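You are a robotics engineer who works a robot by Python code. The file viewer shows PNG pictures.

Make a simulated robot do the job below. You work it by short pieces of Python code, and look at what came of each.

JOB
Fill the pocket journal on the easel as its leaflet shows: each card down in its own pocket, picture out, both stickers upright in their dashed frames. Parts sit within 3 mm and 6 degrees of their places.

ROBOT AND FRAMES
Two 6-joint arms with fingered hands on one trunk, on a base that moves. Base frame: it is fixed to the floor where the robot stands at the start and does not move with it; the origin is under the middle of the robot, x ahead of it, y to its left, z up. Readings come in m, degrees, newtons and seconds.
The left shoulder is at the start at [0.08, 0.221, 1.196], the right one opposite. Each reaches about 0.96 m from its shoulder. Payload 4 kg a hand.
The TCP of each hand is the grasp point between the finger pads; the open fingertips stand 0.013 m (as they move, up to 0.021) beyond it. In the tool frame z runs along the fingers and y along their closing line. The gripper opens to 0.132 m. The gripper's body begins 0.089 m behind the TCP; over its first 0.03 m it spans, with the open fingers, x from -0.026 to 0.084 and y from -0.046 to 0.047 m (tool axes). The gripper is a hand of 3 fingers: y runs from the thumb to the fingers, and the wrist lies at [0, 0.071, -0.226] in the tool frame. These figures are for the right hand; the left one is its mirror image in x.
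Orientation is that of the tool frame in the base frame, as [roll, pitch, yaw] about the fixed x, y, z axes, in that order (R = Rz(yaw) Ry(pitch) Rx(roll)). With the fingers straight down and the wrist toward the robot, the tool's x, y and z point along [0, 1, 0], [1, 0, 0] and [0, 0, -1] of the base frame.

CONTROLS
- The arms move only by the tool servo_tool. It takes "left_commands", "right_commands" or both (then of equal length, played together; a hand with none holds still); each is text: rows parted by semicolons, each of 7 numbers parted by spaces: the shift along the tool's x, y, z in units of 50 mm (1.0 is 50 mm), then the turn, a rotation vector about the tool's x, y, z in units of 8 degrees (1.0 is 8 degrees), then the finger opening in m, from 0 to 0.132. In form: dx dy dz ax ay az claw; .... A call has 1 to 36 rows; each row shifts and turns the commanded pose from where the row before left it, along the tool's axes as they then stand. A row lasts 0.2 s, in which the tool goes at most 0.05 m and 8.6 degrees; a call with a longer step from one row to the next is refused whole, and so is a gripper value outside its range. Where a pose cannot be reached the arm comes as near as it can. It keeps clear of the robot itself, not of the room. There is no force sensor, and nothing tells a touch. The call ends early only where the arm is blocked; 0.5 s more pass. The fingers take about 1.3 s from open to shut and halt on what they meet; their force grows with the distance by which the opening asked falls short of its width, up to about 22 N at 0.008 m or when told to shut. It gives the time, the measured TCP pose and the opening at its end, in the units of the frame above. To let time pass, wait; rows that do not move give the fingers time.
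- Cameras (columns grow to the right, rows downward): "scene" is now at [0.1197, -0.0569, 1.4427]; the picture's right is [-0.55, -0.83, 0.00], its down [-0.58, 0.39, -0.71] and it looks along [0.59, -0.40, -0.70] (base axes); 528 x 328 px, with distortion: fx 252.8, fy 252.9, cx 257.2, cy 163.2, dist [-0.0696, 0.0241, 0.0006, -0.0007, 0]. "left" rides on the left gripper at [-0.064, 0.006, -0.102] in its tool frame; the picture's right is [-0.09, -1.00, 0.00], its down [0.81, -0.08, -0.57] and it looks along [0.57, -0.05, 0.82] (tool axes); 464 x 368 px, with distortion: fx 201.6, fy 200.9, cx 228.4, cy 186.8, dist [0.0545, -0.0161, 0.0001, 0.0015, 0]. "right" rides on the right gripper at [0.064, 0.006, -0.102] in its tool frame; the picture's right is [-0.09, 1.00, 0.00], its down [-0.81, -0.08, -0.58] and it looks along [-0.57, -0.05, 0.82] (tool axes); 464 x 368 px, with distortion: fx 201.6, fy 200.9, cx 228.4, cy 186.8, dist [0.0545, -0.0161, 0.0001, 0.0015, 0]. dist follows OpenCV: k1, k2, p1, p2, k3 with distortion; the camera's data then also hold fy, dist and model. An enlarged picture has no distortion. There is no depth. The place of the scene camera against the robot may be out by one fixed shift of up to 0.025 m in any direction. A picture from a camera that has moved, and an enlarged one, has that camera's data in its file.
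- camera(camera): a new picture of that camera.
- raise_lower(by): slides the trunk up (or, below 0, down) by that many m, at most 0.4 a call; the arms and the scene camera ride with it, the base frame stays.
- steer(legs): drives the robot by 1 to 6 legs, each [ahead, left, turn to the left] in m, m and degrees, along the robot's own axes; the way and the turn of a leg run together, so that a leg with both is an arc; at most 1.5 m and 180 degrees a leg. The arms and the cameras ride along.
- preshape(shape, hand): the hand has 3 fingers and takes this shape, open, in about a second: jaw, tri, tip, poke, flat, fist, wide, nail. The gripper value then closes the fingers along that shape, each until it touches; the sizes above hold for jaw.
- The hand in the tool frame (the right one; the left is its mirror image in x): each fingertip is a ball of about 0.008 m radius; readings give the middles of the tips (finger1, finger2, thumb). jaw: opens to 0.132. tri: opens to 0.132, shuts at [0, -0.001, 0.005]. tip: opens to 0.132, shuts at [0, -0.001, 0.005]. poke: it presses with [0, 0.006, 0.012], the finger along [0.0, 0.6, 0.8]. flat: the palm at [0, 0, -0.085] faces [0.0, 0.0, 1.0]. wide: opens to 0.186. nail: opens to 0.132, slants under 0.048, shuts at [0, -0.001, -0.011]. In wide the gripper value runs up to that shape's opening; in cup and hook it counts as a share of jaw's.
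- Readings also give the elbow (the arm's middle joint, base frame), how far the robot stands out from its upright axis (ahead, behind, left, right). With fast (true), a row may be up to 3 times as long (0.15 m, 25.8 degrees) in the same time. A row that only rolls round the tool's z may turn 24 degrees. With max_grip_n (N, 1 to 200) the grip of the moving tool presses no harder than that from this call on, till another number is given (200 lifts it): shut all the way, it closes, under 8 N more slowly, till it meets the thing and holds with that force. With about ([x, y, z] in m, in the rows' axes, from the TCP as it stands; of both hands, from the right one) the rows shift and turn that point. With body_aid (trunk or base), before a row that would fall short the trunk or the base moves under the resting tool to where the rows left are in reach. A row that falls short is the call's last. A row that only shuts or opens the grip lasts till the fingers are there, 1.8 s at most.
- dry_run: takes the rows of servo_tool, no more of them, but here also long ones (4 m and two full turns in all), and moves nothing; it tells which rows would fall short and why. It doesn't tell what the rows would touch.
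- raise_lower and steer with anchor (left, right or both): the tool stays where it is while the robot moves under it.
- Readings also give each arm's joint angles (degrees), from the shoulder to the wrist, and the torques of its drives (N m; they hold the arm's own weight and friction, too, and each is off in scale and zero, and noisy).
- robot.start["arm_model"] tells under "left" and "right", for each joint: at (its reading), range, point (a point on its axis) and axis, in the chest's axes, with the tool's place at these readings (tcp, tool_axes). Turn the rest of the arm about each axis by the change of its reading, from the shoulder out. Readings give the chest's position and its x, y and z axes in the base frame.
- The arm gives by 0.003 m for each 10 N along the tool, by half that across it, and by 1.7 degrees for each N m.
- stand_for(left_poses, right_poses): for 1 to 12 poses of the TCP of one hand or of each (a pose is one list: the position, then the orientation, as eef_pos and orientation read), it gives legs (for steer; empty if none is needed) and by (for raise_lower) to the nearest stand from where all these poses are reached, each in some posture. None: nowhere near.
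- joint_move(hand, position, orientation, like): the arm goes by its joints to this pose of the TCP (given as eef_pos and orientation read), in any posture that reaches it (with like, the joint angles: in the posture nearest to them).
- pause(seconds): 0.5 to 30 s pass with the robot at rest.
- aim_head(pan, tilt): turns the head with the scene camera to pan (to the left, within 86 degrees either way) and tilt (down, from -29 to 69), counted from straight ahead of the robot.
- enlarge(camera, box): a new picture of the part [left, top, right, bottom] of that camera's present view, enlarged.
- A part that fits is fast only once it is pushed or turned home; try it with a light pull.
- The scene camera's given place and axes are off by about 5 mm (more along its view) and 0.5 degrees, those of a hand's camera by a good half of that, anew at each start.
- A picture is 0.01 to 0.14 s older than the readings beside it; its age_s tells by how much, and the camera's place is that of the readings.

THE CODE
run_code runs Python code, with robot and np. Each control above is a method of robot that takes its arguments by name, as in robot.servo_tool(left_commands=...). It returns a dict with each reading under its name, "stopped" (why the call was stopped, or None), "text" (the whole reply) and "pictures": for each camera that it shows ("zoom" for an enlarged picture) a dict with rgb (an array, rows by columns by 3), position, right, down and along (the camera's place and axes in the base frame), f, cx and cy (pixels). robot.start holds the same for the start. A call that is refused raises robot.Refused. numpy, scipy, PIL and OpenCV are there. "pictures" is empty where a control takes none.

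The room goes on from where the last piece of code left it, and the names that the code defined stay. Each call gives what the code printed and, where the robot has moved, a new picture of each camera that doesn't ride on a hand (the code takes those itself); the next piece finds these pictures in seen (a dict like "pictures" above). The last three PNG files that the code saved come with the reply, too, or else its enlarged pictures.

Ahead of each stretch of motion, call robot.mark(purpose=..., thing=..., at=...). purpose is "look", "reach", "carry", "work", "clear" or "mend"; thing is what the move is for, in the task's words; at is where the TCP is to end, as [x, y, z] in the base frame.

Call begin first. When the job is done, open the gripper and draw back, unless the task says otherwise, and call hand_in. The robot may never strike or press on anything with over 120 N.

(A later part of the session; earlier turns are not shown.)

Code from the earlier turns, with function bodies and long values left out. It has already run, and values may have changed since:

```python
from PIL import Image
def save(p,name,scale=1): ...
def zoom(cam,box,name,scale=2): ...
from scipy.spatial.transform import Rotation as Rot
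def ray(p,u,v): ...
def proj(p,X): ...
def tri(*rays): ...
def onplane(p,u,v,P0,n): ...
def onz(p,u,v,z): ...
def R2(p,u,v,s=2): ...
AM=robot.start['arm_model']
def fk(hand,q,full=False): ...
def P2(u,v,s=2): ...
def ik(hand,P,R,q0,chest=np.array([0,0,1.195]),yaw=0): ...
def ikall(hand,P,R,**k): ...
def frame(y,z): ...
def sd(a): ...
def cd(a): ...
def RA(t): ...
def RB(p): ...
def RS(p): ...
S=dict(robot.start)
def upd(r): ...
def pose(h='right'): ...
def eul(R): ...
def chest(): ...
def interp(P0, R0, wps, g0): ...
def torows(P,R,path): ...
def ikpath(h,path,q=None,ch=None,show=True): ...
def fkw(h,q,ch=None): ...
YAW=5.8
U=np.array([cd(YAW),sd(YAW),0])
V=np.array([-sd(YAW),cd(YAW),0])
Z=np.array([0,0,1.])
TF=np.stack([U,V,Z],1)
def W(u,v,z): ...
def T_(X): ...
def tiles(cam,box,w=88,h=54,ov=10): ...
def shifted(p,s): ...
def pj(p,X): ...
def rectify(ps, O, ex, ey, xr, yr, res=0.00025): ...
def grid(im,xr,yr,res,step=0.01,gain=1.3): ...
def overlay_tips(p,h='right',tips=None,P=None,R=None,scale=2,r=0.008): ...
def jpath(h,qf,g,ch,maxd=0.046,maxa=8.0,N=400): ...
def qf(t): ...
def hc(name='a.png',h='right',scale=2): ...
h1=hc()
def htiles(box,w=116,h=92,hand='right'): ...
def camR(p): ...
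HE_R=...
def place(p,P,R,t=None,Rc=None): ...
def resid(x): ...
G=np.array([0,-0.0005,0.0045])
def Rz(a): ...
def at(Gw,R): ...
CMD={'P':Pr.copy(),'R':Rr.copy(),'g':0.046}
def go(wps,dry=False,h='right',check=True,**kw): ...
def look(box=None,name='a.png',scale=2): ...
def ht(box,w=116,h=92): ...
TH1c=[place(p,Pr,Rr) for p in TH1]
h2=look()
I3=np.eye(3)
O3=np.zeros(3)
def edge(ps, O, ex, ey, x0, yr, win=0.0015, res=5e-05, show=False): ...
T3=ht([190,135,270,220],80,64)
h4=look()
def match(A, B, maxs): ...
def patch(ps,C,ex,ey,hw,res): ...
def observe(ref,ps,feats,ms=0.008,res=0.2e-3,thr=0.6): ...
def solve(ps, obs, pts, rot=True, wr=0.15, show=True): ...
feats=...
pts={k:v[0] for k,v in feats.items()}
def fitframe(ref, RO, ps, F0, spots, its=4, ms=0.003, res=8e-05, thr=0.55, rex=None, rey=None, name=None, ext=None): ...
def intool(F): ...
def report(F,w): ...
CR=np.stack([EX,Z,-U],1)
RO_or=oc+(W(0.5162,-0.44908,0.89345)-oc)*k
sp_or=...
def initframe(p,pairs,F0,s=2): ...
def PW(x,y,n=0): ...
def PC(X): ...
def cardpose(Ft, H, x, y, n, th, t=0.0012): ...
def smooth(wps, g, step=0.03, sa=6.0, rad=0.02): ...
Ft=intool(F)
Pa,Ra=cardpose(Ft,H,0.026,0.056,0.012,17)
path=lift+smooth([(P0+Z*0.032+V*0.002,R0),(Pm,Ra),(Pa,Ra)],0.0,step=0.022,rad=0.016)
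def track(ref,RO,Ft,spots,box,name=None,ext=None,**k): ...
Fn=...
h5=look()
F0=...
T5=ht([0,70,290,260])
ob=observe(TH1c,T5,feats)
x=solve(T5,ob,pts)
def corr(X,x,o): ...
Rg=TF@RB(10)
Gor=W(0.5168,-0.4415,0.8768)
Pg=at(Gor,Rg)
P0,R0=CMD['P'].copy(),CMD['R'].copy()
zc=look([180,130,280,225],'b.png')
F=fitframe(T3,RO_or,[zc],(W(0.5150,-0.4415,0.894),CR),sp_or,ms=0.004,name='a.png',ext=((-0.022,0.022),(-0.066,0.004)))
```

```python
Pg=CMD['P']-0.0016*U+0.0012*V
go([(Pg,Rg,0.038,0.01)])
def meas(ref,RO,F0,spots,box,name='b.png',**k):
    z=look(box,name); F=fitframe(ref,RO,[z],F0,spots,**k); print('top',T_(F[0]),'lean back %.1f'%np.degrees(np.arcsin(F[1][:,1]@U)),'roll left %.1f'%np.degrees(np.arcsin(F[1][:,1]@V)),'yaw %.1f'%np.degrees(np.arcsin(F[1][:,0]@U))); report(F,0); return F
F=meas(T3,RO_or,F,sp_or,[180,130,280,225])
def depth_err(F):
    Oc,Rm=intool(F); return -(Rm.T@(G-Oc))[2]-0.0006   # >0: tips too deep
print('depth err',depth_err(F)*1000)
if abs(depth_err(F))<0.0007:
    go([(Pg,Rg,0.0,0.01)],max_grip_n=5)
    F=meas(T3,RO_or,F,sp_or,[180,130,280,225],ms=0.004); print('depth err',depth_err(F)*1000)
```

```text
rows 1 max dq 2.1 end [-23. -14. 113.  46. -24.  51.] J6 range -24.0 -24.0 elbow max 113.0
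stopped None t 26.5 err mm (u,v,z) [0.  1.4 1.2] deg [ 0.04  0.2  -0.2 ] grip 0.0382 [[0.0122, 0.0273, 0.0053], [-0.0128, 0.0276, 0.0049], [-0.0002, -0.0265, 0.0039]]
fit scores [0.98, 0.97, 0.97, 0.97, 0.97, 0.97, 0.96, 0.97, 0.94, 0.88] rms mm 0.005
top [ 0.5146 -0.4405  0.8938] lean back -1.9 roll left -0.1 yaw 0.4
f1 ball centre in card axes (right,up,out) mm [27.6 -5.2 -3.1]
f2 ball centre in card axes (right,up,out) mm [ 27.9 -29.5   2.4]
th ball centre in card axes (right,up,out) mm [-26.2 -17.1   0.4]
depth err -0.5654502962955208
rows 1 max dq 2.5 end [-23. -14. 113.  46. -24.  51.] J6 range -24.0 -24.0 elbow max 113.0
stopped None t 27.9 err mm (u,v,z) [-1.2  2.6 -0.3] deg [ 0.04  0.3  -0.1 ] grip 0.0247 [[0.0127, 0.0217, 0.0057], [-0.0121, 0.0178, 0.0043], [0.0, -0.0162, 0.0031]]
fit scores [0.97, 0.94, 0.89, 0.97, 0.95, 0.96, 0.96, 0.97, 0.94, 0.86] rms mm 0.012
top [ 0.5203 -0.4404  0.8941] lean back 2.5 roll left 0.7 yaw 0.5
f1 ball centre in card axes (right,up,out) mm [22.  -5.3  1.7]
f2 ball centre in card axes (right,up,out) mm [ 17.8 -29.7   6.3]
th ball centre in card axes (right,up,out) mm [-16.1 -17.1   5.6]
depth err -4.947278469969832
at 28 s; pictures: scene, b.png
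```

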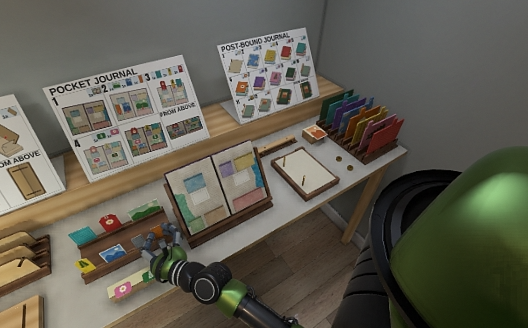

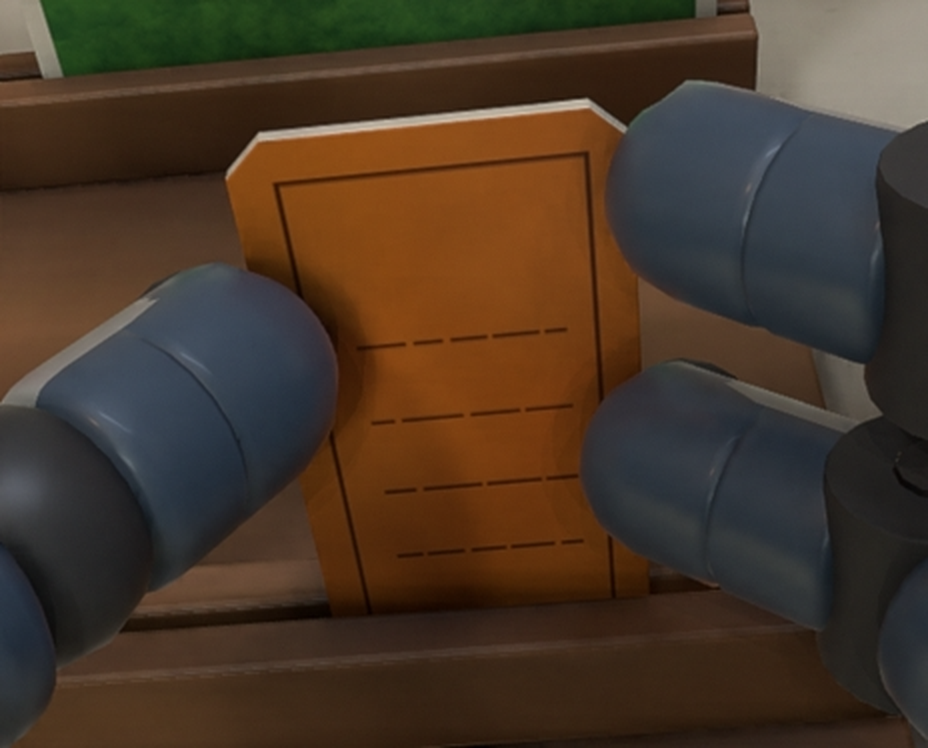

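```python
def RA2(lean,rho):
    # thumb behind the card; card leans back by lean; hand rolled rho in the card's plane (>0: comes from the right)
    up=U*sd(lean)+Z*cd(lean); n=-U*cd(lean)+Z*sd(lean)
    return frame(n,-up*cd(rho)+V*sd(rho))
picks={'or':(0.516,-0.4405,0.887),'blue':(0.516,-0.312,0.891),'green':(0.617,-0.4275,0.887),'red':(0.617,-0.326,0.906),'yel':(0.516,-0.243,0.90),'teal':(0.617,-0.247,0.896)}
lowc={'or':0.026,'blue':0.085,'green':0.198}; upc={'red':0.063,'yel':0.1625,'teal':0.2225}
def placeP(k,lean):
    if k in lowc: return PW(lowc[k],0.040,0.002)+Z*0.056
    return PW(upc[k],0.160,0.002)+(U*sd(lean)+Z*cd(lean))*0.07
def marg(h,q):
    rg=np.array(AM[h]['range']); return np.delete(np.minimum(q-rg[:,0],rg[:,1]-q),2).min()
def ikfree(h,P,R,q0,ch):
    sv=AM[h]['range'];AM[h]['range']=[a if i not in(4,6) else [-400,400] for i,a in enumerate(sv)]
    try: return ik(h,P,R,q0,**ch)
    finally: AM[h]['range']=sv
for dz in (0.12,):
  ch=chest(); ch['chest']=ch['chest']+[0,0,dz]
  for h in ('right','left'):
    for rho in (-25,-12,0,12,25):
        print(h,'dz',dz,'rho',rho)
        for k in picks:
            lean=-2 if k in lowc else 20
            a,ea=ikfree(h,W(*picks[k]),RA2(0,rho),[0,20,0,90,0,-70,180],ch); b,eb=ikfree(h,placeP(k,lean),RA2(lean,rho),[0,20,0,90,0,-70,180],ch)
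            print('   ',k,np.delete(a,2).round(0).astype(int),'X' if ea>1e-3 else '',np.delete(b,2).round(0).astype(int),'X' if eb>1e-3 else '')
```

```text
right dz 0.12 rho -25
    or [-33  20  82 -40 -78 204]  [-25   9 109 -36 -85 189] 
    blue [-43  35  59 -44 -79 218]  [-17   6 113 -31 -82 183] 
    green [-28  38  54 -40 -67 208]  [  0   3 116 -20 -76 169] 
    red [-36  55  24 -46 -64 223]  [ -14   38   88  -25 -106  171] 
    yel [-48  48  38 -46 -76 227]  [  -4   35   92  -21 -105  162] 
    teal [-41  61  12 -49 -57 234] X [   3   35   92  -19 -103  157] 
right dz 0.12 rho -12
    or [-28  17  90 -28 -75 204]  [-18   8 114 -22 -84 190] 
    blue [-40  29  72 -34 -76 217]  [-10   5 117 -17 -82 183] 
    green [-24  33  64 -27 -66 205]  [  7   5 118  -5 -79 169] 
    red [-33  44  49 -32 -66 216]  [  -9   38   90  -13 -109  177] 
    yel [-45  38  58 -36 -75 224]  [   2   37   92   -9 -108  169] 
    teal [-38  62  12 -41 -52 234] X [   8   38   91   -7 -107  164] 
right dz 0.12 rho 0
    or [-23  14  95 -16 -72 204]  [-12   6 117  -9 -82 191] 
    blue [-36  24  80 -24 -72 217]  [ -3   5 118  -3 -82 183] 
    green [-20  30  71 -15 -63 203]  [ 14   6 117   9 -82 169] 
    red [-29  38  60 -21 -63 214]  [  -4   38   91   -2 -109  184] 
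    yel [-41  32  70 -27 -72 224]  [   6   38   91    2 -109  176] 
    teal [-35  49  37 -27 -56 225]  [  13   39   89    4 -108  170] 
right dz 0.12 rho 12
    or [-17  11  97  -3 -67 203]  [ -5   5 118   5 -79 191] 
    blue [-31  20  86 -13 -67 218]  [  4   4 118  12 -81 183] 
    green [-15  27  74  -2 -60 201]  [ 21   8 114  22 -84 170] 
    red [-25  34  66  -9 -60 212]  [   1   37   92   10 -108  191] 
    yel [-38  26  77 -17 -66 225]  [  11   38   89   13 -108  182] 
    teal [-31  42  50 -15 -53 222]  [  17   40   86   15 -108  177] 
right dz 0.12 rho 25
    or [-11   9  98  12 -62 200]  [  3   3 116  21 -76 190] 
    blue [-26  16  89  -1 -59 217]  [ 12   4 115  27 -79 183] 
    green [-10  25  75  13 -56 197]  [ 27   9 109  36 -85 171] 
    red [-20  30  70   5 -54 210]  [   6   35   92   22 -105  198] 
    yel [-33  21  83  -6 -58 225]  [  16   38   87   25 -106  189] 
    teal [-28  36  57  -2 -48 218]  [  22   40   82   27 -107  183] 
left dz 0.12 rho -25
    or [-21  13  93   5 -60 209]  [-35  16 100  -7 -68 223] 
    blue [ -5   9  99  18 -65 192]  [-41  21  92 -11 -67 229] 
    green [-16  28  70  10 -53 202]  [-50  34  72 -19 -62 240] 
    red [ -6  25  78  18 -60 191]  [-30  47  69   6 -88 223] 
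    yel [  4   9 100  24 -69 184]  [-37  58  48   3 -77 229] 
    teal [  3  25  77  24 -62 182]  [-41  76  12   1 -58 233] X
left dz 0.12 rho -12
    or [-27  16  91  -8 -66 211]  [-40  21  95 -18 -77 221] 
    blue [-11  10  99   3 -68 195]  [-45  27  86 -21 -75 227] 
    green [-21  30  69  -5 -58 205]  [-53  41  62 -27 -69 238] 
    red [-11  26  79   3 -64 194]  [-33  54  59  -3 -91 218] 
    yel [ -2   9 102   9 -71 186]  [-40  72  22  -6 -73 226] 
    teal [ -2  25  79   9 -64 185]  [-43  77  12  -8 -63 232] X
left dz 0.12 rho 0
    or [-32  20  86 -20 -71 211]  [-44  26  89 -27 -82 219] 
    blue [-17  12  98 -11 -72 196]  [-48  32  78 -30 -80 224] 
    green [-25  34  64 -18 -62 208]  [-55  49  47 -35 -72 238] 
    red [-16  28  77 -10 -66 196]  [-36  60  47 -11 -91 214] 
    yel [ -9  10 102  -5 -72 187]  [-43  77  12 -14 -71 225] X
    teal [ -8  25  79  -5 -65 187]  [-46  77  12 -15 -66 230] X
left dz 0.12 rho 12
    or [-36  24  80 -31 -76 211]  [-48  30  80 -36 -86 217] 
    blue [-23  14  94 -24 -74 197]  [-51  38  67 -38 -84 223] 
    green [-29  38  55 -30 -64 210]  [-57  67  12 -44 -67 246] X
    red [-20  30  72 -23 -68 197]  [-39  69  27 -20 -87 212] 
    yel [-15  11 100 -19 -74 188]  [-45  77  12 -21 -74 222] X
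    teal [-12  26  77 -18 -66 189]  [-48  77  12 -22 -69 227] X
left dz 0.12 rho 25
    or [-40  28  69 -42 -79 211]  [-51  36  68 -46 -89 215] 
    blue [-28  17  88 -37 -76 198]  [-54  46  50 -47 -86 223] 
    green [-33  45  40 -43 -65 215]  [-59  66  12 -49 -71 243] X
    red [-25  33  64 -37 -69 199]  [-43  76  12 -29 -82 211] X
    yel [-20  13  95 -33 -75 190]  [-48  77  12 -29 -76 218] X
    teal [-17  28  71 -32 -66 192]  [-51  77  12 -29 -72 222] X
at 28 s; pictures: none, as the robot has not moved
```

```python
def stand(u,v,yaw,z): return dict(chest=W(u,v,z),yaw=YAW+yaw)
rhos={'or':-20,'blue':20,'green':0,'red':20,'yel':20,'teal':20}
for st in ((-0.05,-0.62,22,1.39),(-0.03,-0.62,25,1.39),(-0.03,-0.62,25,1.44)):
    ch=stand(*st); print(st)
    for k in picks:
        lean=-2 if k in lowc else 20; rho=rhos[k]
        a,ea=ikfree('right',W(*picks[k]),RA2(0,rho),[0,20,0,90,0,-70,200],ch); b,eb=ikfree('right',placeP(k,lean),RA2(lean,rho),[0,20,0,90,0,-70,200],ch)
        print('   ',k,np.delete(a,2).round(0).astype(int),'X' if ea>1e-3 else '',np.delete(b,2).round(0).astype(int),'X' if eb>1e-3 else '')
    for nm,P,R in (('stk1',W(0.412,-0.313,0.87),TF@RB(90)),('stk2',W(0.412,-0.383,0.87),TF@RB(90)),('fr1',PW(0.064,0.098,0.003),TF@RB(30)),('fr2',PW(0.198,0.098,0.003),TF@RB(30))):
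        print('   ',nm,[np.delete(q,2).round(0).astype(int).tolist() for q in ikall('right',P,R,**ch)])
for p,pip,dip,g in ((h1,(155,468),(303,400),46),(h2,(165,464),(313,398),40),(h4,(196,457),(339,392),25),(h5,(203,453),(349,392),24)):
    q=place(p,O3,I3); print(g,onplane(q,*P2(*pip),[0.012,0,0],[1,0,0]),onplane(q,*P2(*dip),[0.0,0,0],[1,0,0]))
```

```text
(-0.05, -0.62, 22, 1.39)
    or [-30  28  72 -42 -86 222]  [-26  13 105 -43 -97 207] 
    blue [-28  24  78 -21 -64 240]  [  0  -5 127   0 -77 209] 
    green [-18  32  67 -26 -69 223]  [  7  -6 131 -10 -84 193] 
    red [-20  35  63 -16 -57 233]  [   5   28  106    9 -110  212] 
    yel [-32  34  64 -25 -61 246]  [  17   26  110   14 -113  204] 
    teal [-25  49  36 -24 -46 245]  [  25   26  110   18 -115  198] 
    stk1 [[-31, 21, 81, -156, 71, -38], [-31, 21, 81, 24, -71, 142]]
    stk2 [[-26, 13, 94, -154, 76, -41], [-26, 13, 94, 26, -76, 139]]
    fr1 [[-13, -20, 123, 14, -37, 96]]
    fr2 [[19, -28, 128, -130, 52, -125], [19, -28, 128, 50, -52, 55]]
(-0.03, -0.62, 25, 1.39)
    or [-29  23  79 -42 -89 222]  [-26  10 110 -44 -99 208] 
    blue [-27  20  84 -22 -67 241]  [  3  -9 132  -1 -77 209] 
    green [-16  27  75 -26 -72 222]  [ 10 -10 135 -10 -84 193] 
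    red [-18  30  71 -16 -61 233]  [   8   25  113    9 -112  212] 
    yel [-31  30  71 -25 -65 247]  [  21   23  116   15 -115  204] X
    teal [-23  42  50 -22 -53 243]  [  29   22  117   19 -115  198] X
    stk1 [[-30, 18, 87, -157, 72, -35], [-30, 18, 87, 23, -72, 145]]
    stk2 [[-25, 9, 99, -155, 76, -39], [-25, 9, 99, 25, -76, 141]]
    fr1 [[-13, -25, 126, 10, -35, 100]]
    fr2 [[24, -33, 131, -127, 53, -129], [25, -33, 131, 53, -53, 51]]
(-0.03, -0.62, 25, 1.44)
    or [-29  23  71 -43 -83 227]  [-26   7 105 -43 -93 214] 
    blue [-27  20  77 -24 -59 245]  [  3 -13 126  -1 -68 209] 
    green [-16  27  67 -28 -65 226]  [ 10 -14 129 -11 -75 194] 
    red [-18  30  63 -18 -53 236]  [   8   20  110    9 -105  211] 
    yel [-31  30  63 -27 -57 251]  [  21   18  113   14 -108  202] 
    teal [-23  44  37 -26 -43 249]  [  29   18  113   18 -110  196] 
    stk1 [[-30, 17, 79, -156, 64, -39], [-30, 17, 80, 24, -64, 141]]
    stk2 [[-25, 8, 91, -154, 69, -43], [-25, 8, 91, 26, -69, 137]]
    fr1 [[-13, -25, 118, 13, -26, 96]]
    fr2 [[25, -32, 122, -121, 48, -138], [25, -32, 122, 59, -48, 42]]
46 [ 0.012  -0.0545 -0.0484] [ 0.     -0.0416 -0.0152]
40 [ 0.012  -0.0532 -0.0476] [ 0.     -0.039  -0.0147]
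25 [ 0.012  -0.0481 -0.0463] [ 0.     -0.0324 -0.0128]
24 [ 0.012  -0.0472 -0.0454] [ 0.     -0.0295 -0.0132]
at 28 s; pictures: none, as the robot has not moved
```

```python
P0,R0=CMD['P'].copy(),CMD['R'].copy()
Pb=P0-0.07*U+0.04*Z+0.004*V
robot.mark(purpose='clear',thing='orange card',at=Pb.round(3).tolist())
go([(P0,R0,0.038,0.01),(P0-0.02*U+0.008*Z+0.002*V,R0,0.038,0.025),(Pb,R0,0.026,0.035)])
hB=look(); THB=ht([0,60,464,260])
print(T_(S['chest position']),S['robot x, y, heading'])
```

```text
rows 4 max dq 9.1 end [-30. -23. 126.  23. -23.  74.] J6 range -24.0 -23.0 elbow max 126.0
stopped None t 30.0 err mm (u,v,z) [0.6 2.4 0.4] deg [ 0.04  0.3  -0.1 ] grip 0.0254 [[0.0124, 0.0194, 0.0051], [-0.0116, 0.0192, 0.0048], [-0.0005, -0.0193, 0.003]]
[-0.0592 -0.4083  1.2733] [-0.0173, -0.4151, 6.6]
at 30 s; pictures: scene, a.png
```

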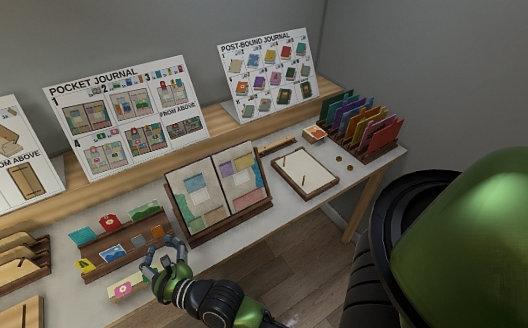

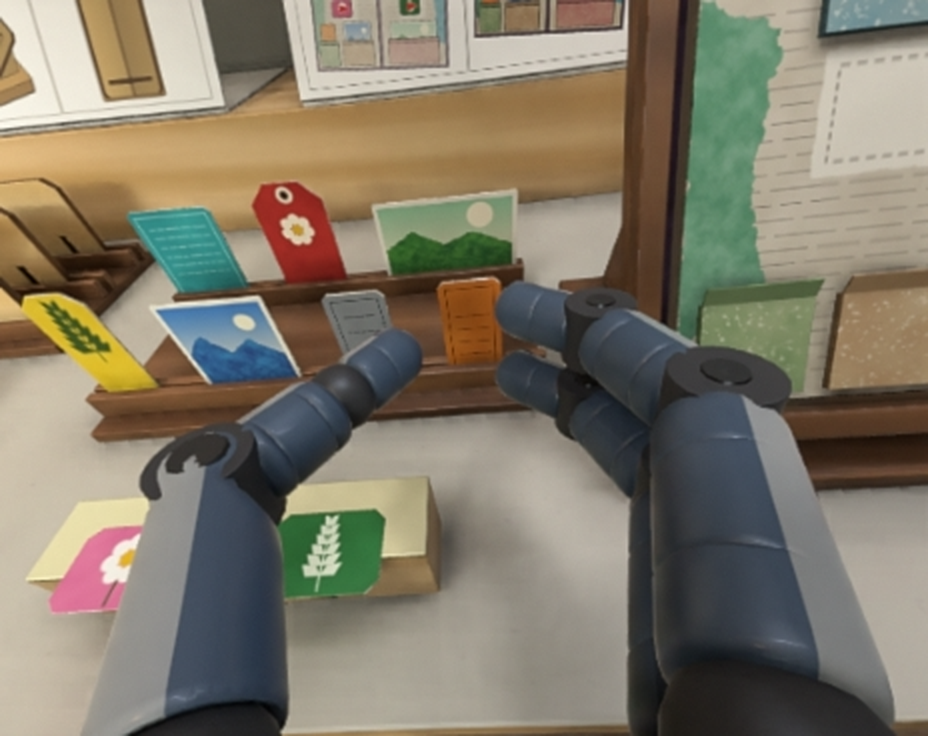

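```python
zp=look([335,125,430,200],'a.png')
robot.mark(purpose='reach',thing='orange card, from above',at=W(*picks['or']).round(3).tolist())
r=upd(robot.raise_lower(by=0.147)); print(r['stopped'],S['chest position'])
x,y,hd=S['robot x, y, heading']; tgt=W(-0.05,-0.62,0); turn=YAW+22-hd
d=Rz(-(hd+turn/2))@(tgt-[x,y,0]); k=np.radians(turn/2)/sd(turn/2); leg=[round(d[0]*k,4),round(d[1]*k,4),round(turn,1)]; print(leg)
r=upd(robot.steer(legs=[leg])); print(r['stopped'],S['robot x, y, heading'],T_(S['chest position']),T_(S['right_eef_pos']),S['right_joint angles'],T_(S['left_eef_pos']))
```

```text
None [-0.017, -0.4123, 1.4222]
[np.float64(-0.0325), np.float64(-0.2076), 21.2]
None [0.0125, -0.6209, 27.9] [-0.0468 -0.6257  1.4232] [ 0.4282 -0.4658  1.0651] [-31.7, -22.7, 0.0, 126.0, 20.2, -22.1, 76.7] [ 0.092  -0.0971  0.7484]
at 34 s; pictures: scene, a.png
```

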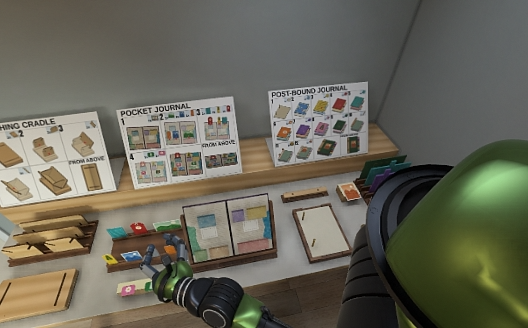

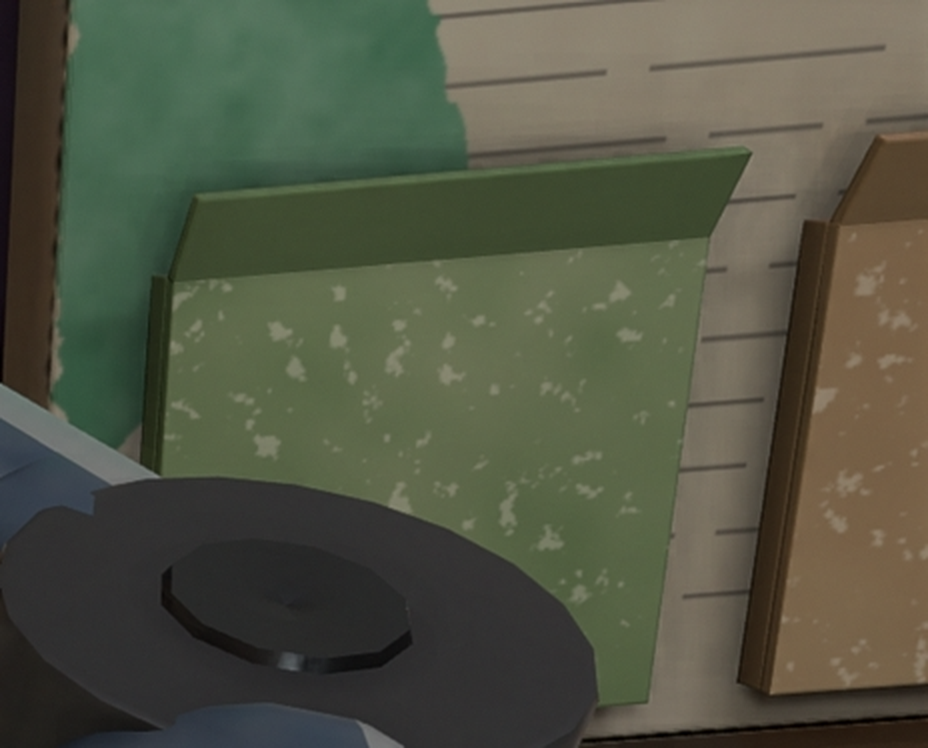

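```python
CMD['P'],CMD['R']=pose(); CMD['g']=0.026
# rough body model in tool axes: (centre, radius)
def handballs(g=0.026):
    t=g/2+0.008; py=0.043+(t-0.009)*0.42; dy=0.023+(t-0.009)*0.8
    B=[([0,-t-0.0005,0.004],0.008),([0,-dy,-0.012],0.009),([0,-py,-0.045],0.011),([0,-0.034,-0.068],0.011)]
    for x in (-0.012,0.012): B+=[([x,t,0.005],0.008),([x,dy+0.002,-0.008],0.0095),([x,py,-0.045],0.011),([x,0.035,-0.068],0.011)]
    B+=[([0,y,z],0.028) for y in(-0.018,0.018) for z in(-0.112,-0.13)]+[([0.068,0.006,-0.105],0.019),([0.045,0.006,-0.11],0.01),([0,0.03,-0.17],0.04),([0,0.071,-0.226],0.05)]
    return np.array([b[0] for b in B],float),np.array([b[1] for b in B])
def boxd(X,lo,hi):
    d=np.maximum(np.array(lo)-X,X-np.array(hi)); return np.where((d>0).any(1),np.linalg.norm(np.maximum(d,0),axis=1),d.max(1))
RACK={'or':(0.516,-0.4405,0.030,0.894),'gray':(0.516,-0.3835,0.030,0.894),'blue':(0.516,-0.313,0.054,0.897),'yel':(0.516,-0.244,0.030,0.907),'green':(0.617,-0.4285,0.094,0.894),'red':(0.617,-0.327,0.046,0.913),'teal':(0.617,-0.249,0.054,0.903)}
def clear(P,R,g=0.026,skip=()):
    C,r=handballs(g); X=P+C@R.T; Xp=PC(X); Xt=T_(X); d={}
    d['page']=boxd(Xp,[-0.016,-0.02,-0.02],[0.278,0.198,0])-r
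    d['upP']=np.min([boxd(Xp,[a,0.12,0],[b,0.157,0.0042]) for a,b in((0.036,0.09),(0.1435,0.1815),(0.1915,0.254))]+[boxd(Xp,[a,0.16,0],[b,0.163,0.0075]) for a,b in((0.036,0.09),(0.1435,0.1815),(0.1915,0.254))],0)-r
    d['table']=boxd(Xt,[0.36,-1.3,0.78],[0.8,0.2,0.824])-r; d['block']=boxd(Xt,[0.395,-0.42,0.82],[0.44,-0.277,0.863])-r; d['shelf']=boxd(Xt,[0.72,-1.3,0.8],[0.9,0.2,1.15])-r
    d['easelside']=boxd(Xt,[0.52,-0.8,0.8],[0.62,-0.503,0.96])-r
    for k,(u,v,w,top) in RACK.items():
        if k not in skip: d[k]=boxd(Xt,[u-0.002,v-w/2,0.83],[u+0.002,v+w/2,top])-r
    k=min(d,key=lambda k:d[k].min()); return k,round(float(d[k].min())*1000,1),int(d[k].argmin())
Rp=RA2(0,-20); Gp=W(0.5165,-0.4405,0.8862); Ppre=at(Gp,Rp)-0.045*Rp[:,2]
print(clear(at(Gp,Rp),Rp,skip=('or',)),clear(Ppre,Rp))
ch=chest(); q0=np.array(S['right_joint angles']); q1,e=ik('right',Ppre,Rp,[-30,28,0,72,-42,-86,-138],**ch); print(q1,e)
def qf(t):
    s=np.full(7,t); s[1]=t**1.25; s[3]=t**1.9; return q0+(q1-q0)*s
jp=jpath('right',qf,0.026,ch,maxd=0.048,maxa=8.3); print(len(jp))
for P,R,g,t in jp[::2]+[jp[-1]]: print(round(t,2),T_(P).round(3),clear(P,R),np.delete(qf(t),2).round(0))
```

```text
('page', 24.8, 16) ('or', 29.3, 4)
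[ -31.2925   30.4733    0.       69.8076  -42.1851  -87.7401 -137.0881] 1.4142822563351837e-08
34
0.03 [ 0.43  -0.465  1.076] ('page', 106.1, 4) [-32. -22. 126.  18. -24.  71.]
0.08 [ 0.436 -0.454  1.094] ('page', 113.4, 4) [-32. -20. 126.  15. -28.  59.]
0.14 [ 0.439 -0.437  1.111] ('page', 126.8, 4) [-32. -18. 125.  11. -31.  46.]
0.2 [ 0.441 -0.417  1.123] ('page', 145.7, 4) [-32. -15. 123.   8. -35.  33.]
0.26 [ 0.441 -0.393  1.127] ('page', 166.0, 4) [-32. -13. 122.   4. -39.  20.]
0.32 [ 0.44  -0.369  1.123] ('page', 160.0, 12) [-32. -10. 119.   0. -43.   8.]
0.38 [ 0.44  -0.346  1.112] ('page', 149.3, 12) [-32.  -7. 117.  -4. -47.  -5.]
0.44 [ 0.442 -0.325  1.093] ('page', 137.5, 13) [-32.  -3. 114.  -7. -51. -18.]
0.5 [ 0.446 -0.309  1.069] ('page', 125.3, 13) [-31.  -0. 111. -11. -55. -31.]
0.56 [ 0.452 -0.299  1.04 ] ('page', 114.6, 13) [-31.   3. 107. -15. -59. -44.]
0.62 [ 0.46  -0.296  1.01 ] ('blue', 97.3, 1) [-31.   7. 103. -19. -63. -57.]
0.68 [ 0.469 -0.301  0.981] ('blue', 70.6, 0) [-31.  10.  99. -22. -67. -70.]
0.74 [ 0.479 -0.314  0.955] ('blue', 45.2, 0) [-31.  14.  94. -26. -71. -82.]
0.8 [ 0.489 -0.334  0.935] ('blue', 25.6, 0) [-31.  18.  89. -30. -75. -95.]
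0.86 [ 0.498 -0.359  0.923] ('gray', 18.4, 0) [ -31.   22.   83.  -34.  -79. -108.]
0.92 [ 0.507 -0.387  0.921] ('gray', 18.2, 0) [ -31.   26.   78.  -37.  -83. -121.]
0.98 [ 0.514 -0.416  0.929] ('gray', 26.2, 4) [ -31.   29.   71.  -41.  -87. -134.]
1.0 [ 0.516 -0.424  0.933] ('or', 29.3, 4) [ -31.   30.   70.  -42.  -88. -137.]
at 34 s; pictures: none, as the robot has not moved
```

```python
Pa=CMD['P'].copy(); path=[]
for P,R,g,t in jp:
    s=t**1.6; Pn=Pa+(Ppre-Pa)*np.array([1,1,1])*s+V*0.06*np.sin(np.pi*t)+Z*0.02*np.sin(np.pi*t)
    path.append((Pn,R,0.026))
path[-1]=(Ppre,Rp,0.026)
qs=ikpath('right',path,show=False)
for (P,R,g),q in list(zip(path,qs))[::3]: print(T_(P).round(3),clear(P,R),np.delete(q,2).round(0))
_=go(path,dry=True)
```

```text
[ 0.429 -0.46   1.066] ('page', 103.9, 4) [-33. -22. 124.  17. -22.  72.]
[ 0.431 -0.444  1.068] ('page', 108.9, 4) [-33. -20. 120.  12. -23.  53.]
[ 0.435 -0.427  1.067] ('page', 117.0, 4) [-31. -18. 116.  11. -26.  30.]
[ 0.441 -0.412  1.062] ('page', 123.4, 2) [-28. -16. 114.  10. -30.   6.]
[ 0.447 -0.401  1.055] ('page', 98.9, 2) [-24. -14. 114.   7. -37. -16.]
[ 0.455 -0.393  1.045] ('page', 77.5, 2) [-21. -11. 115.   2. -46. -37.]
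[ 0.463 -0.39   1.032] ('page', 61.4, 2) [-21.  -6. 116.  -5. -57. -56.]
[ 0.473 -0.391  1.016] ('page', 51.9, 2) [-22.  -0. 115. -12. -68. -74.]
[ 0.483 -0.396  0.997] ('page', 49.9, 2) [-24.   7. 110. -20. -77. -93.]
[ 0.494 -0.404  0.976] ('page', 56.4, 2) [ -27.   15.  101.  -29.  -84. -111.]
[ 0.506 -0.414  0.953] ('or', 49.2, 0) [ -30.   23.   87.  -37.  -87. -126.]
[ 0.516 -0.424  0.933] ('or', 29.3, 4) [ -31.   30.   70.  -42.  -88. -137.]
rows 34 max dq 8.1 end [ -31.   30.   70.  -42.  -88. -137.] J6 range -88.0 -22.0 elbow max 124.0
every row is in reach
right fingertips at the last pose, as now bent (base frame): [[0.536, -0.38, 0.931], [0.534, -0.357, 0.923], [0.577, -0.364, 0.928]]
at 34 s; pictures: scene
```

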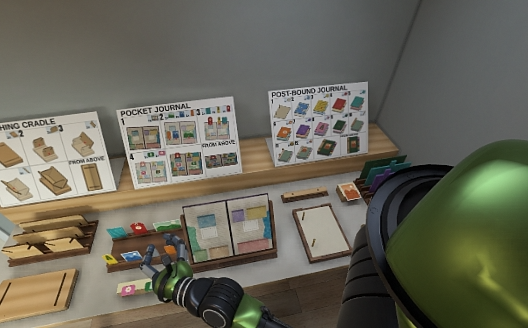

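```python
TJ3=tiles('scene',[176,188,282,274]); hC=look(None,'b.png'); THC=ht([100,60,464,330])
go(path)
h6=look()
zs=zoom('scene',[100,150,300,290],'c.png')
```

```text
rows 34 max dq 8.1 end [ -31.   30.   70.  -42.  -88. -137.] J6 range -88.0 -22.0 elbow max 124.0
stopped None t 41.0 err mm (u,v,z) [-1.7  4.8 -0.5] deg [-0.5  -0.09  0.03] grip 0.0262 [[0.0123, 0.0213, 0.0065], [-0.0119, 0.021, 0.0055], [0.0006, -0.0223, 0.0043]]
at 41 s; pictures: scene, b.png, a.png, c.png
```

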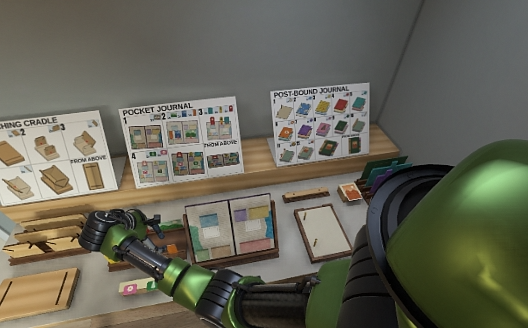

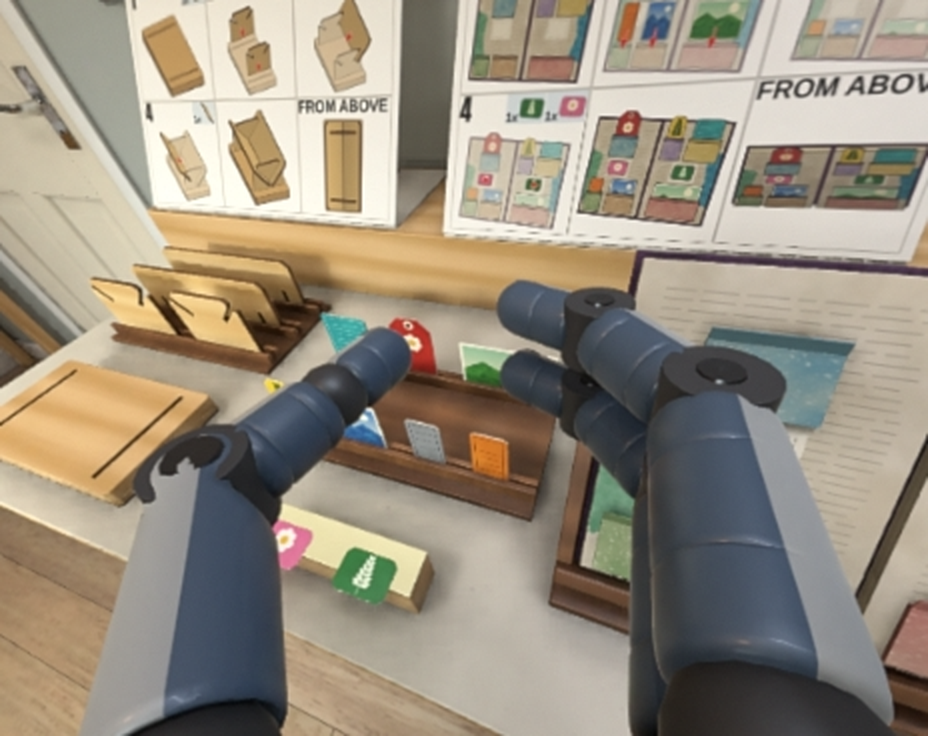

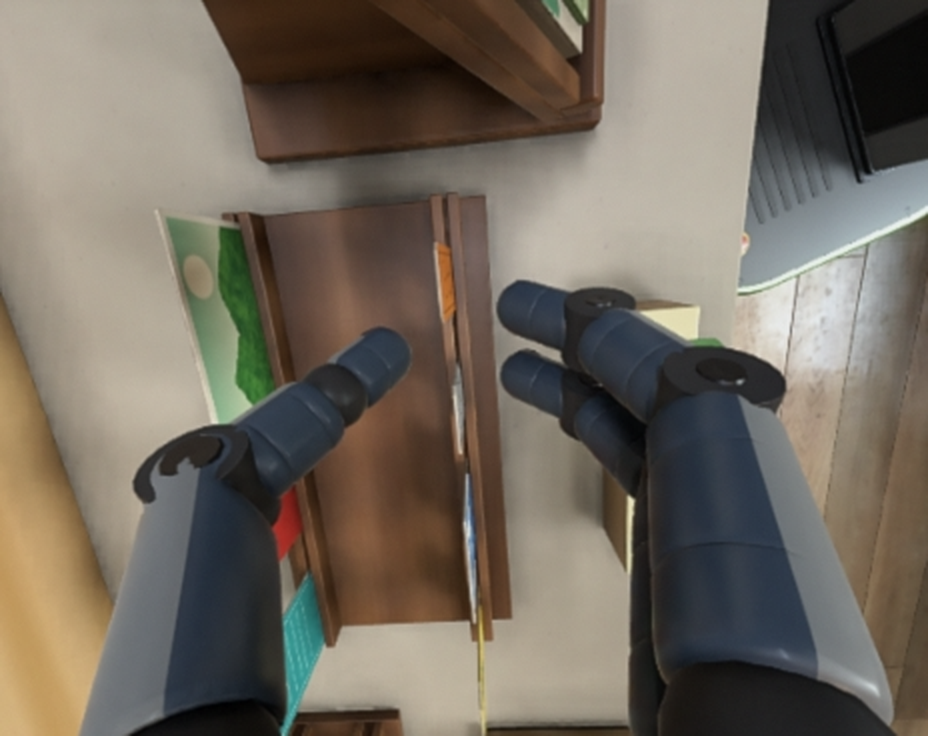

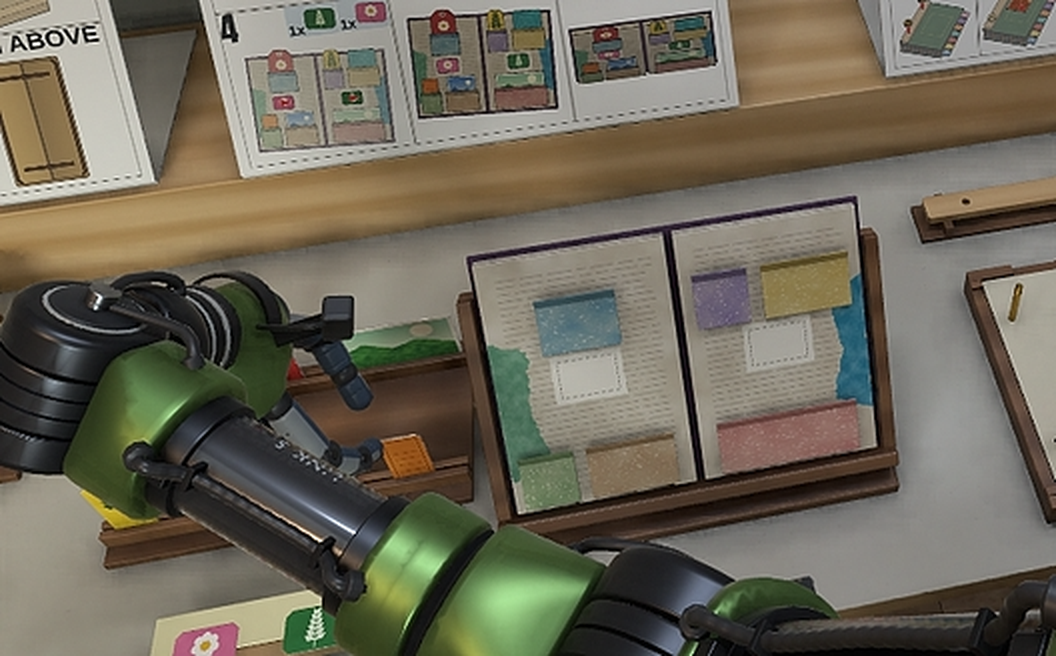

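```python
def sync():
    raw=robot.camera(camera='right')['pictures']['right']; P,R=pose()
    R2_=camR(raw)@HE_R.T; Rm=Rot.from_matrix([R,R2_]).mean().as_matrix()
    P2_=raw['position']-Rm@np.array([0.064,0.0063,-0.1015])
    CMD['P'],CMD['R']=(P+P2_)/2,Rm
sync(); print(T_(CMD['P']-Ppre)*1000)
T6=ht([60,85,290,340],90,72)
xr=(0.49,0.64);yr=(-0.49,-0.36)
im=rectify(T6,W(0,0,0.8941),U,V,xr,yr,0.15e-3); Image.fromarray(grid(im,xr,yr,0.15e-3,0.005,1.1)).save('a.png')
z6=look([195,112,255,168],'b.png')
```

```text
[-1.0722  4.636  -0.3963]
at 41 s; pictures: a.png, b.png
```

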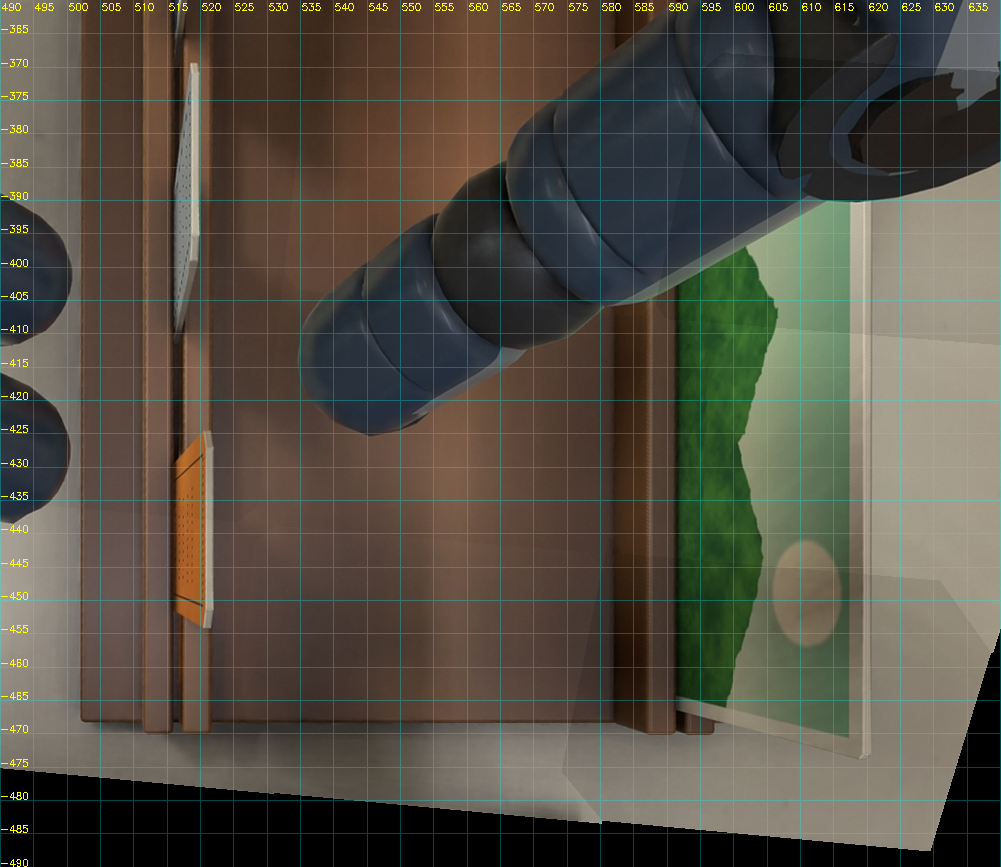

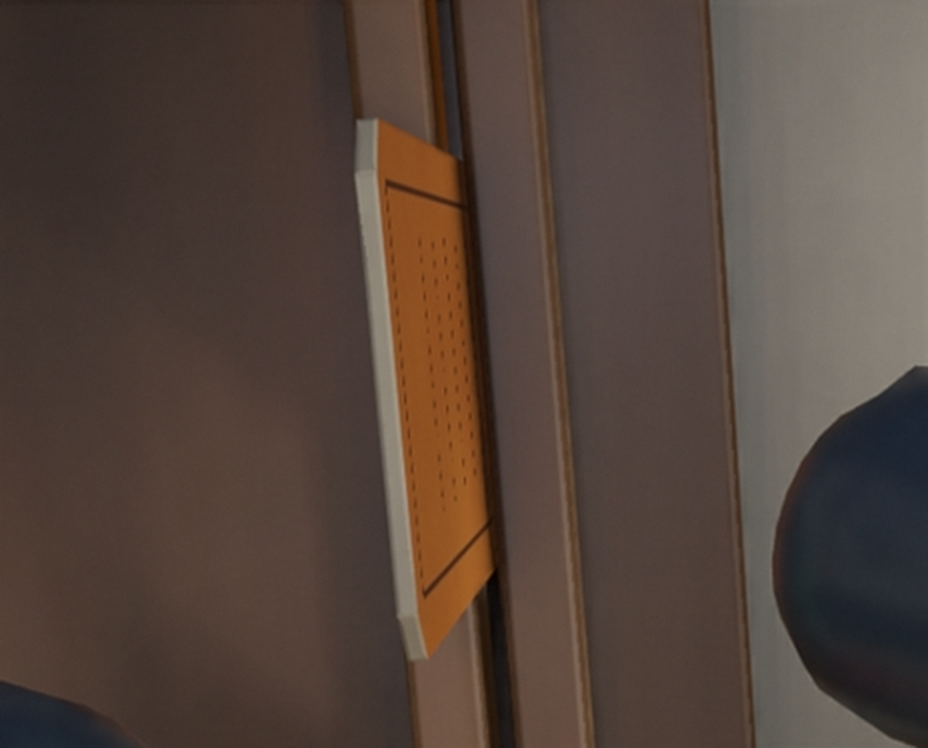

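```python
Gp=W(0.5197,-0.4392,0.8865); Pg=at(Gp,Rp)
print(clear(Pg-0.002*U,Rp,skip=('or',)))
robot.mark(purpose='reach',thing='orange card',at=Pg.round(3).tolist())
go([(Pg-0.018*Rp[:,2],Rp,0.016,0.03),(Pg,Rp,0.016,0.009),(Pg,Rp,0.0,0.01)],max_grip_n=6)
h7=look()
z7=look([180,110,290,215],'b.png')
zs=zoom('scene',[150,225,200,262],'c.png')
```

```text
('page', 25.3, 16)
rows 4 max dq 3.5 end [ -30.   27.   68.  -42.  -83. -135.] J6 range -85.0 -83.0 elbow max 69.0
stopped None t 43.2 err mm (u,v,z) [-0.2  0.3 -1.5] deg [ 0.2   0.38 -0.14] grip 0.0001 [[0.0126, 0.0066, 0.0048], [-0.0122, 0.0069, 0.0042], [-0.0002, -0.0076, 0.0036]]
at 43 s; pictures: scene, a.png, b.png, c.png
```

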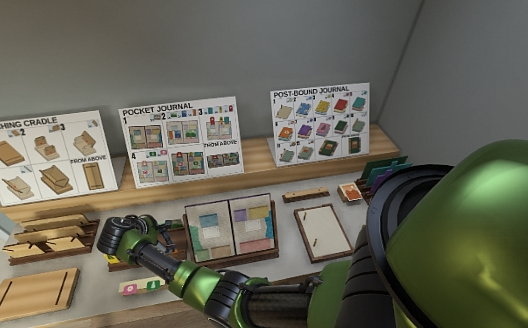

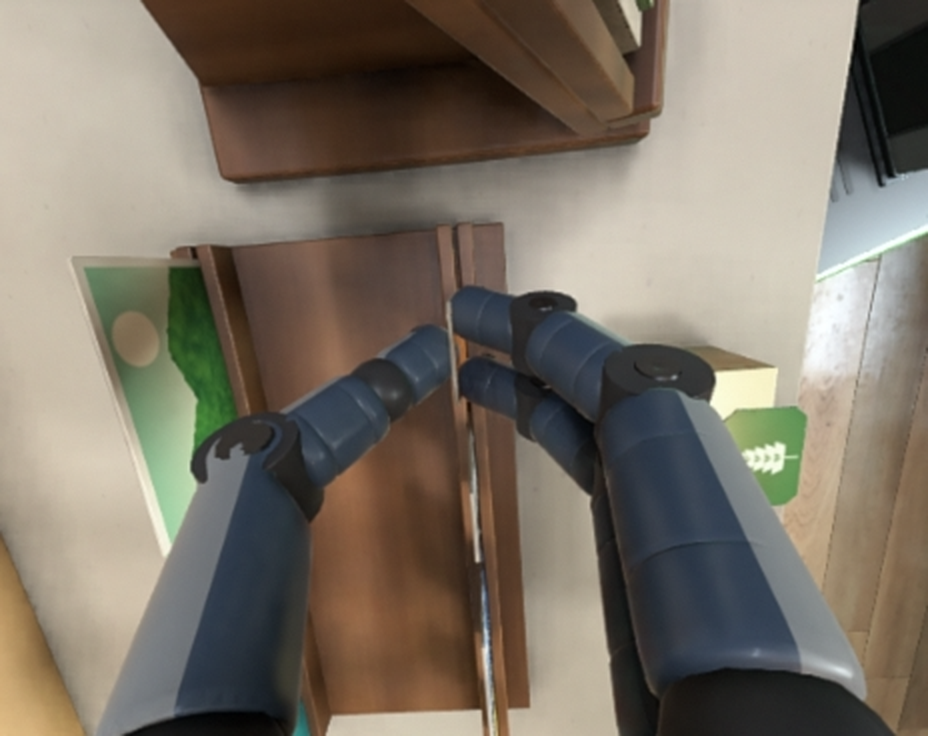

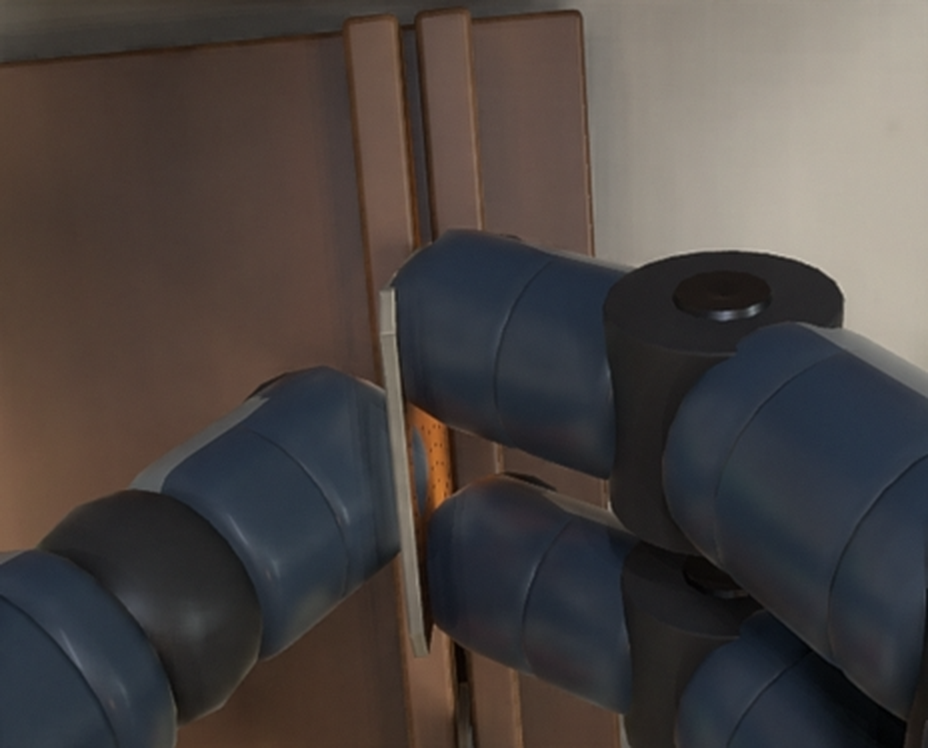

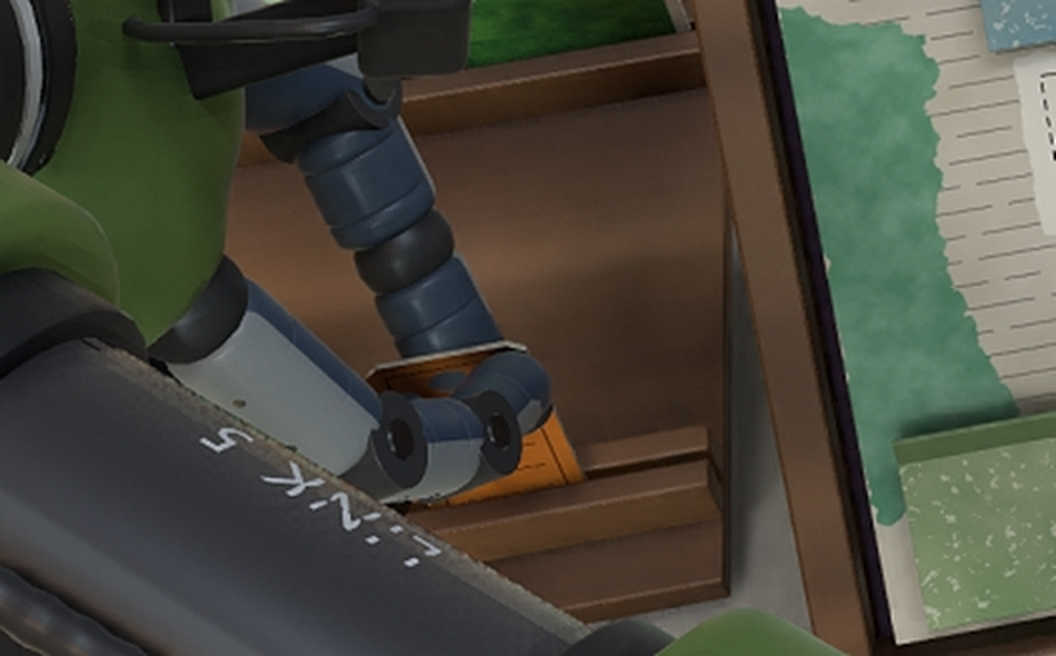

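```python
robot.mark(purpose='carry',thing='orange card',at=placeP('or',0).round(3).tolist())
P0,R0=CMD['P'].copy(),CMD['R'].copy()
go([(P0+Z*0.008,R0,0.0,0.01),(P0+Z*0.034,R0,0.0,0.014)])
z8=look([180,110,290,215],'b.png')
zs=zoom('scene',[150,222,200,259],'c.png')
```

```text
rows 3 max dq 2.1 end [ -30.   28.   73.  -42.  -87. -139.] J6 range -87.0 -84.0 elbow max 73.0
stopped None t 44.4 err mm (u,v,z) [ 0.2  1.7 -1.6] deg [ 0.2   0.38 -0.04] grip 0.0 [[0.0122, 0.0056, 0.0045], [-0.0122, 0.0069, 0.0042], [0.0004, -0.0077, 0.0038]]
at 44 s; pictures: scene, b.png, c.png
```

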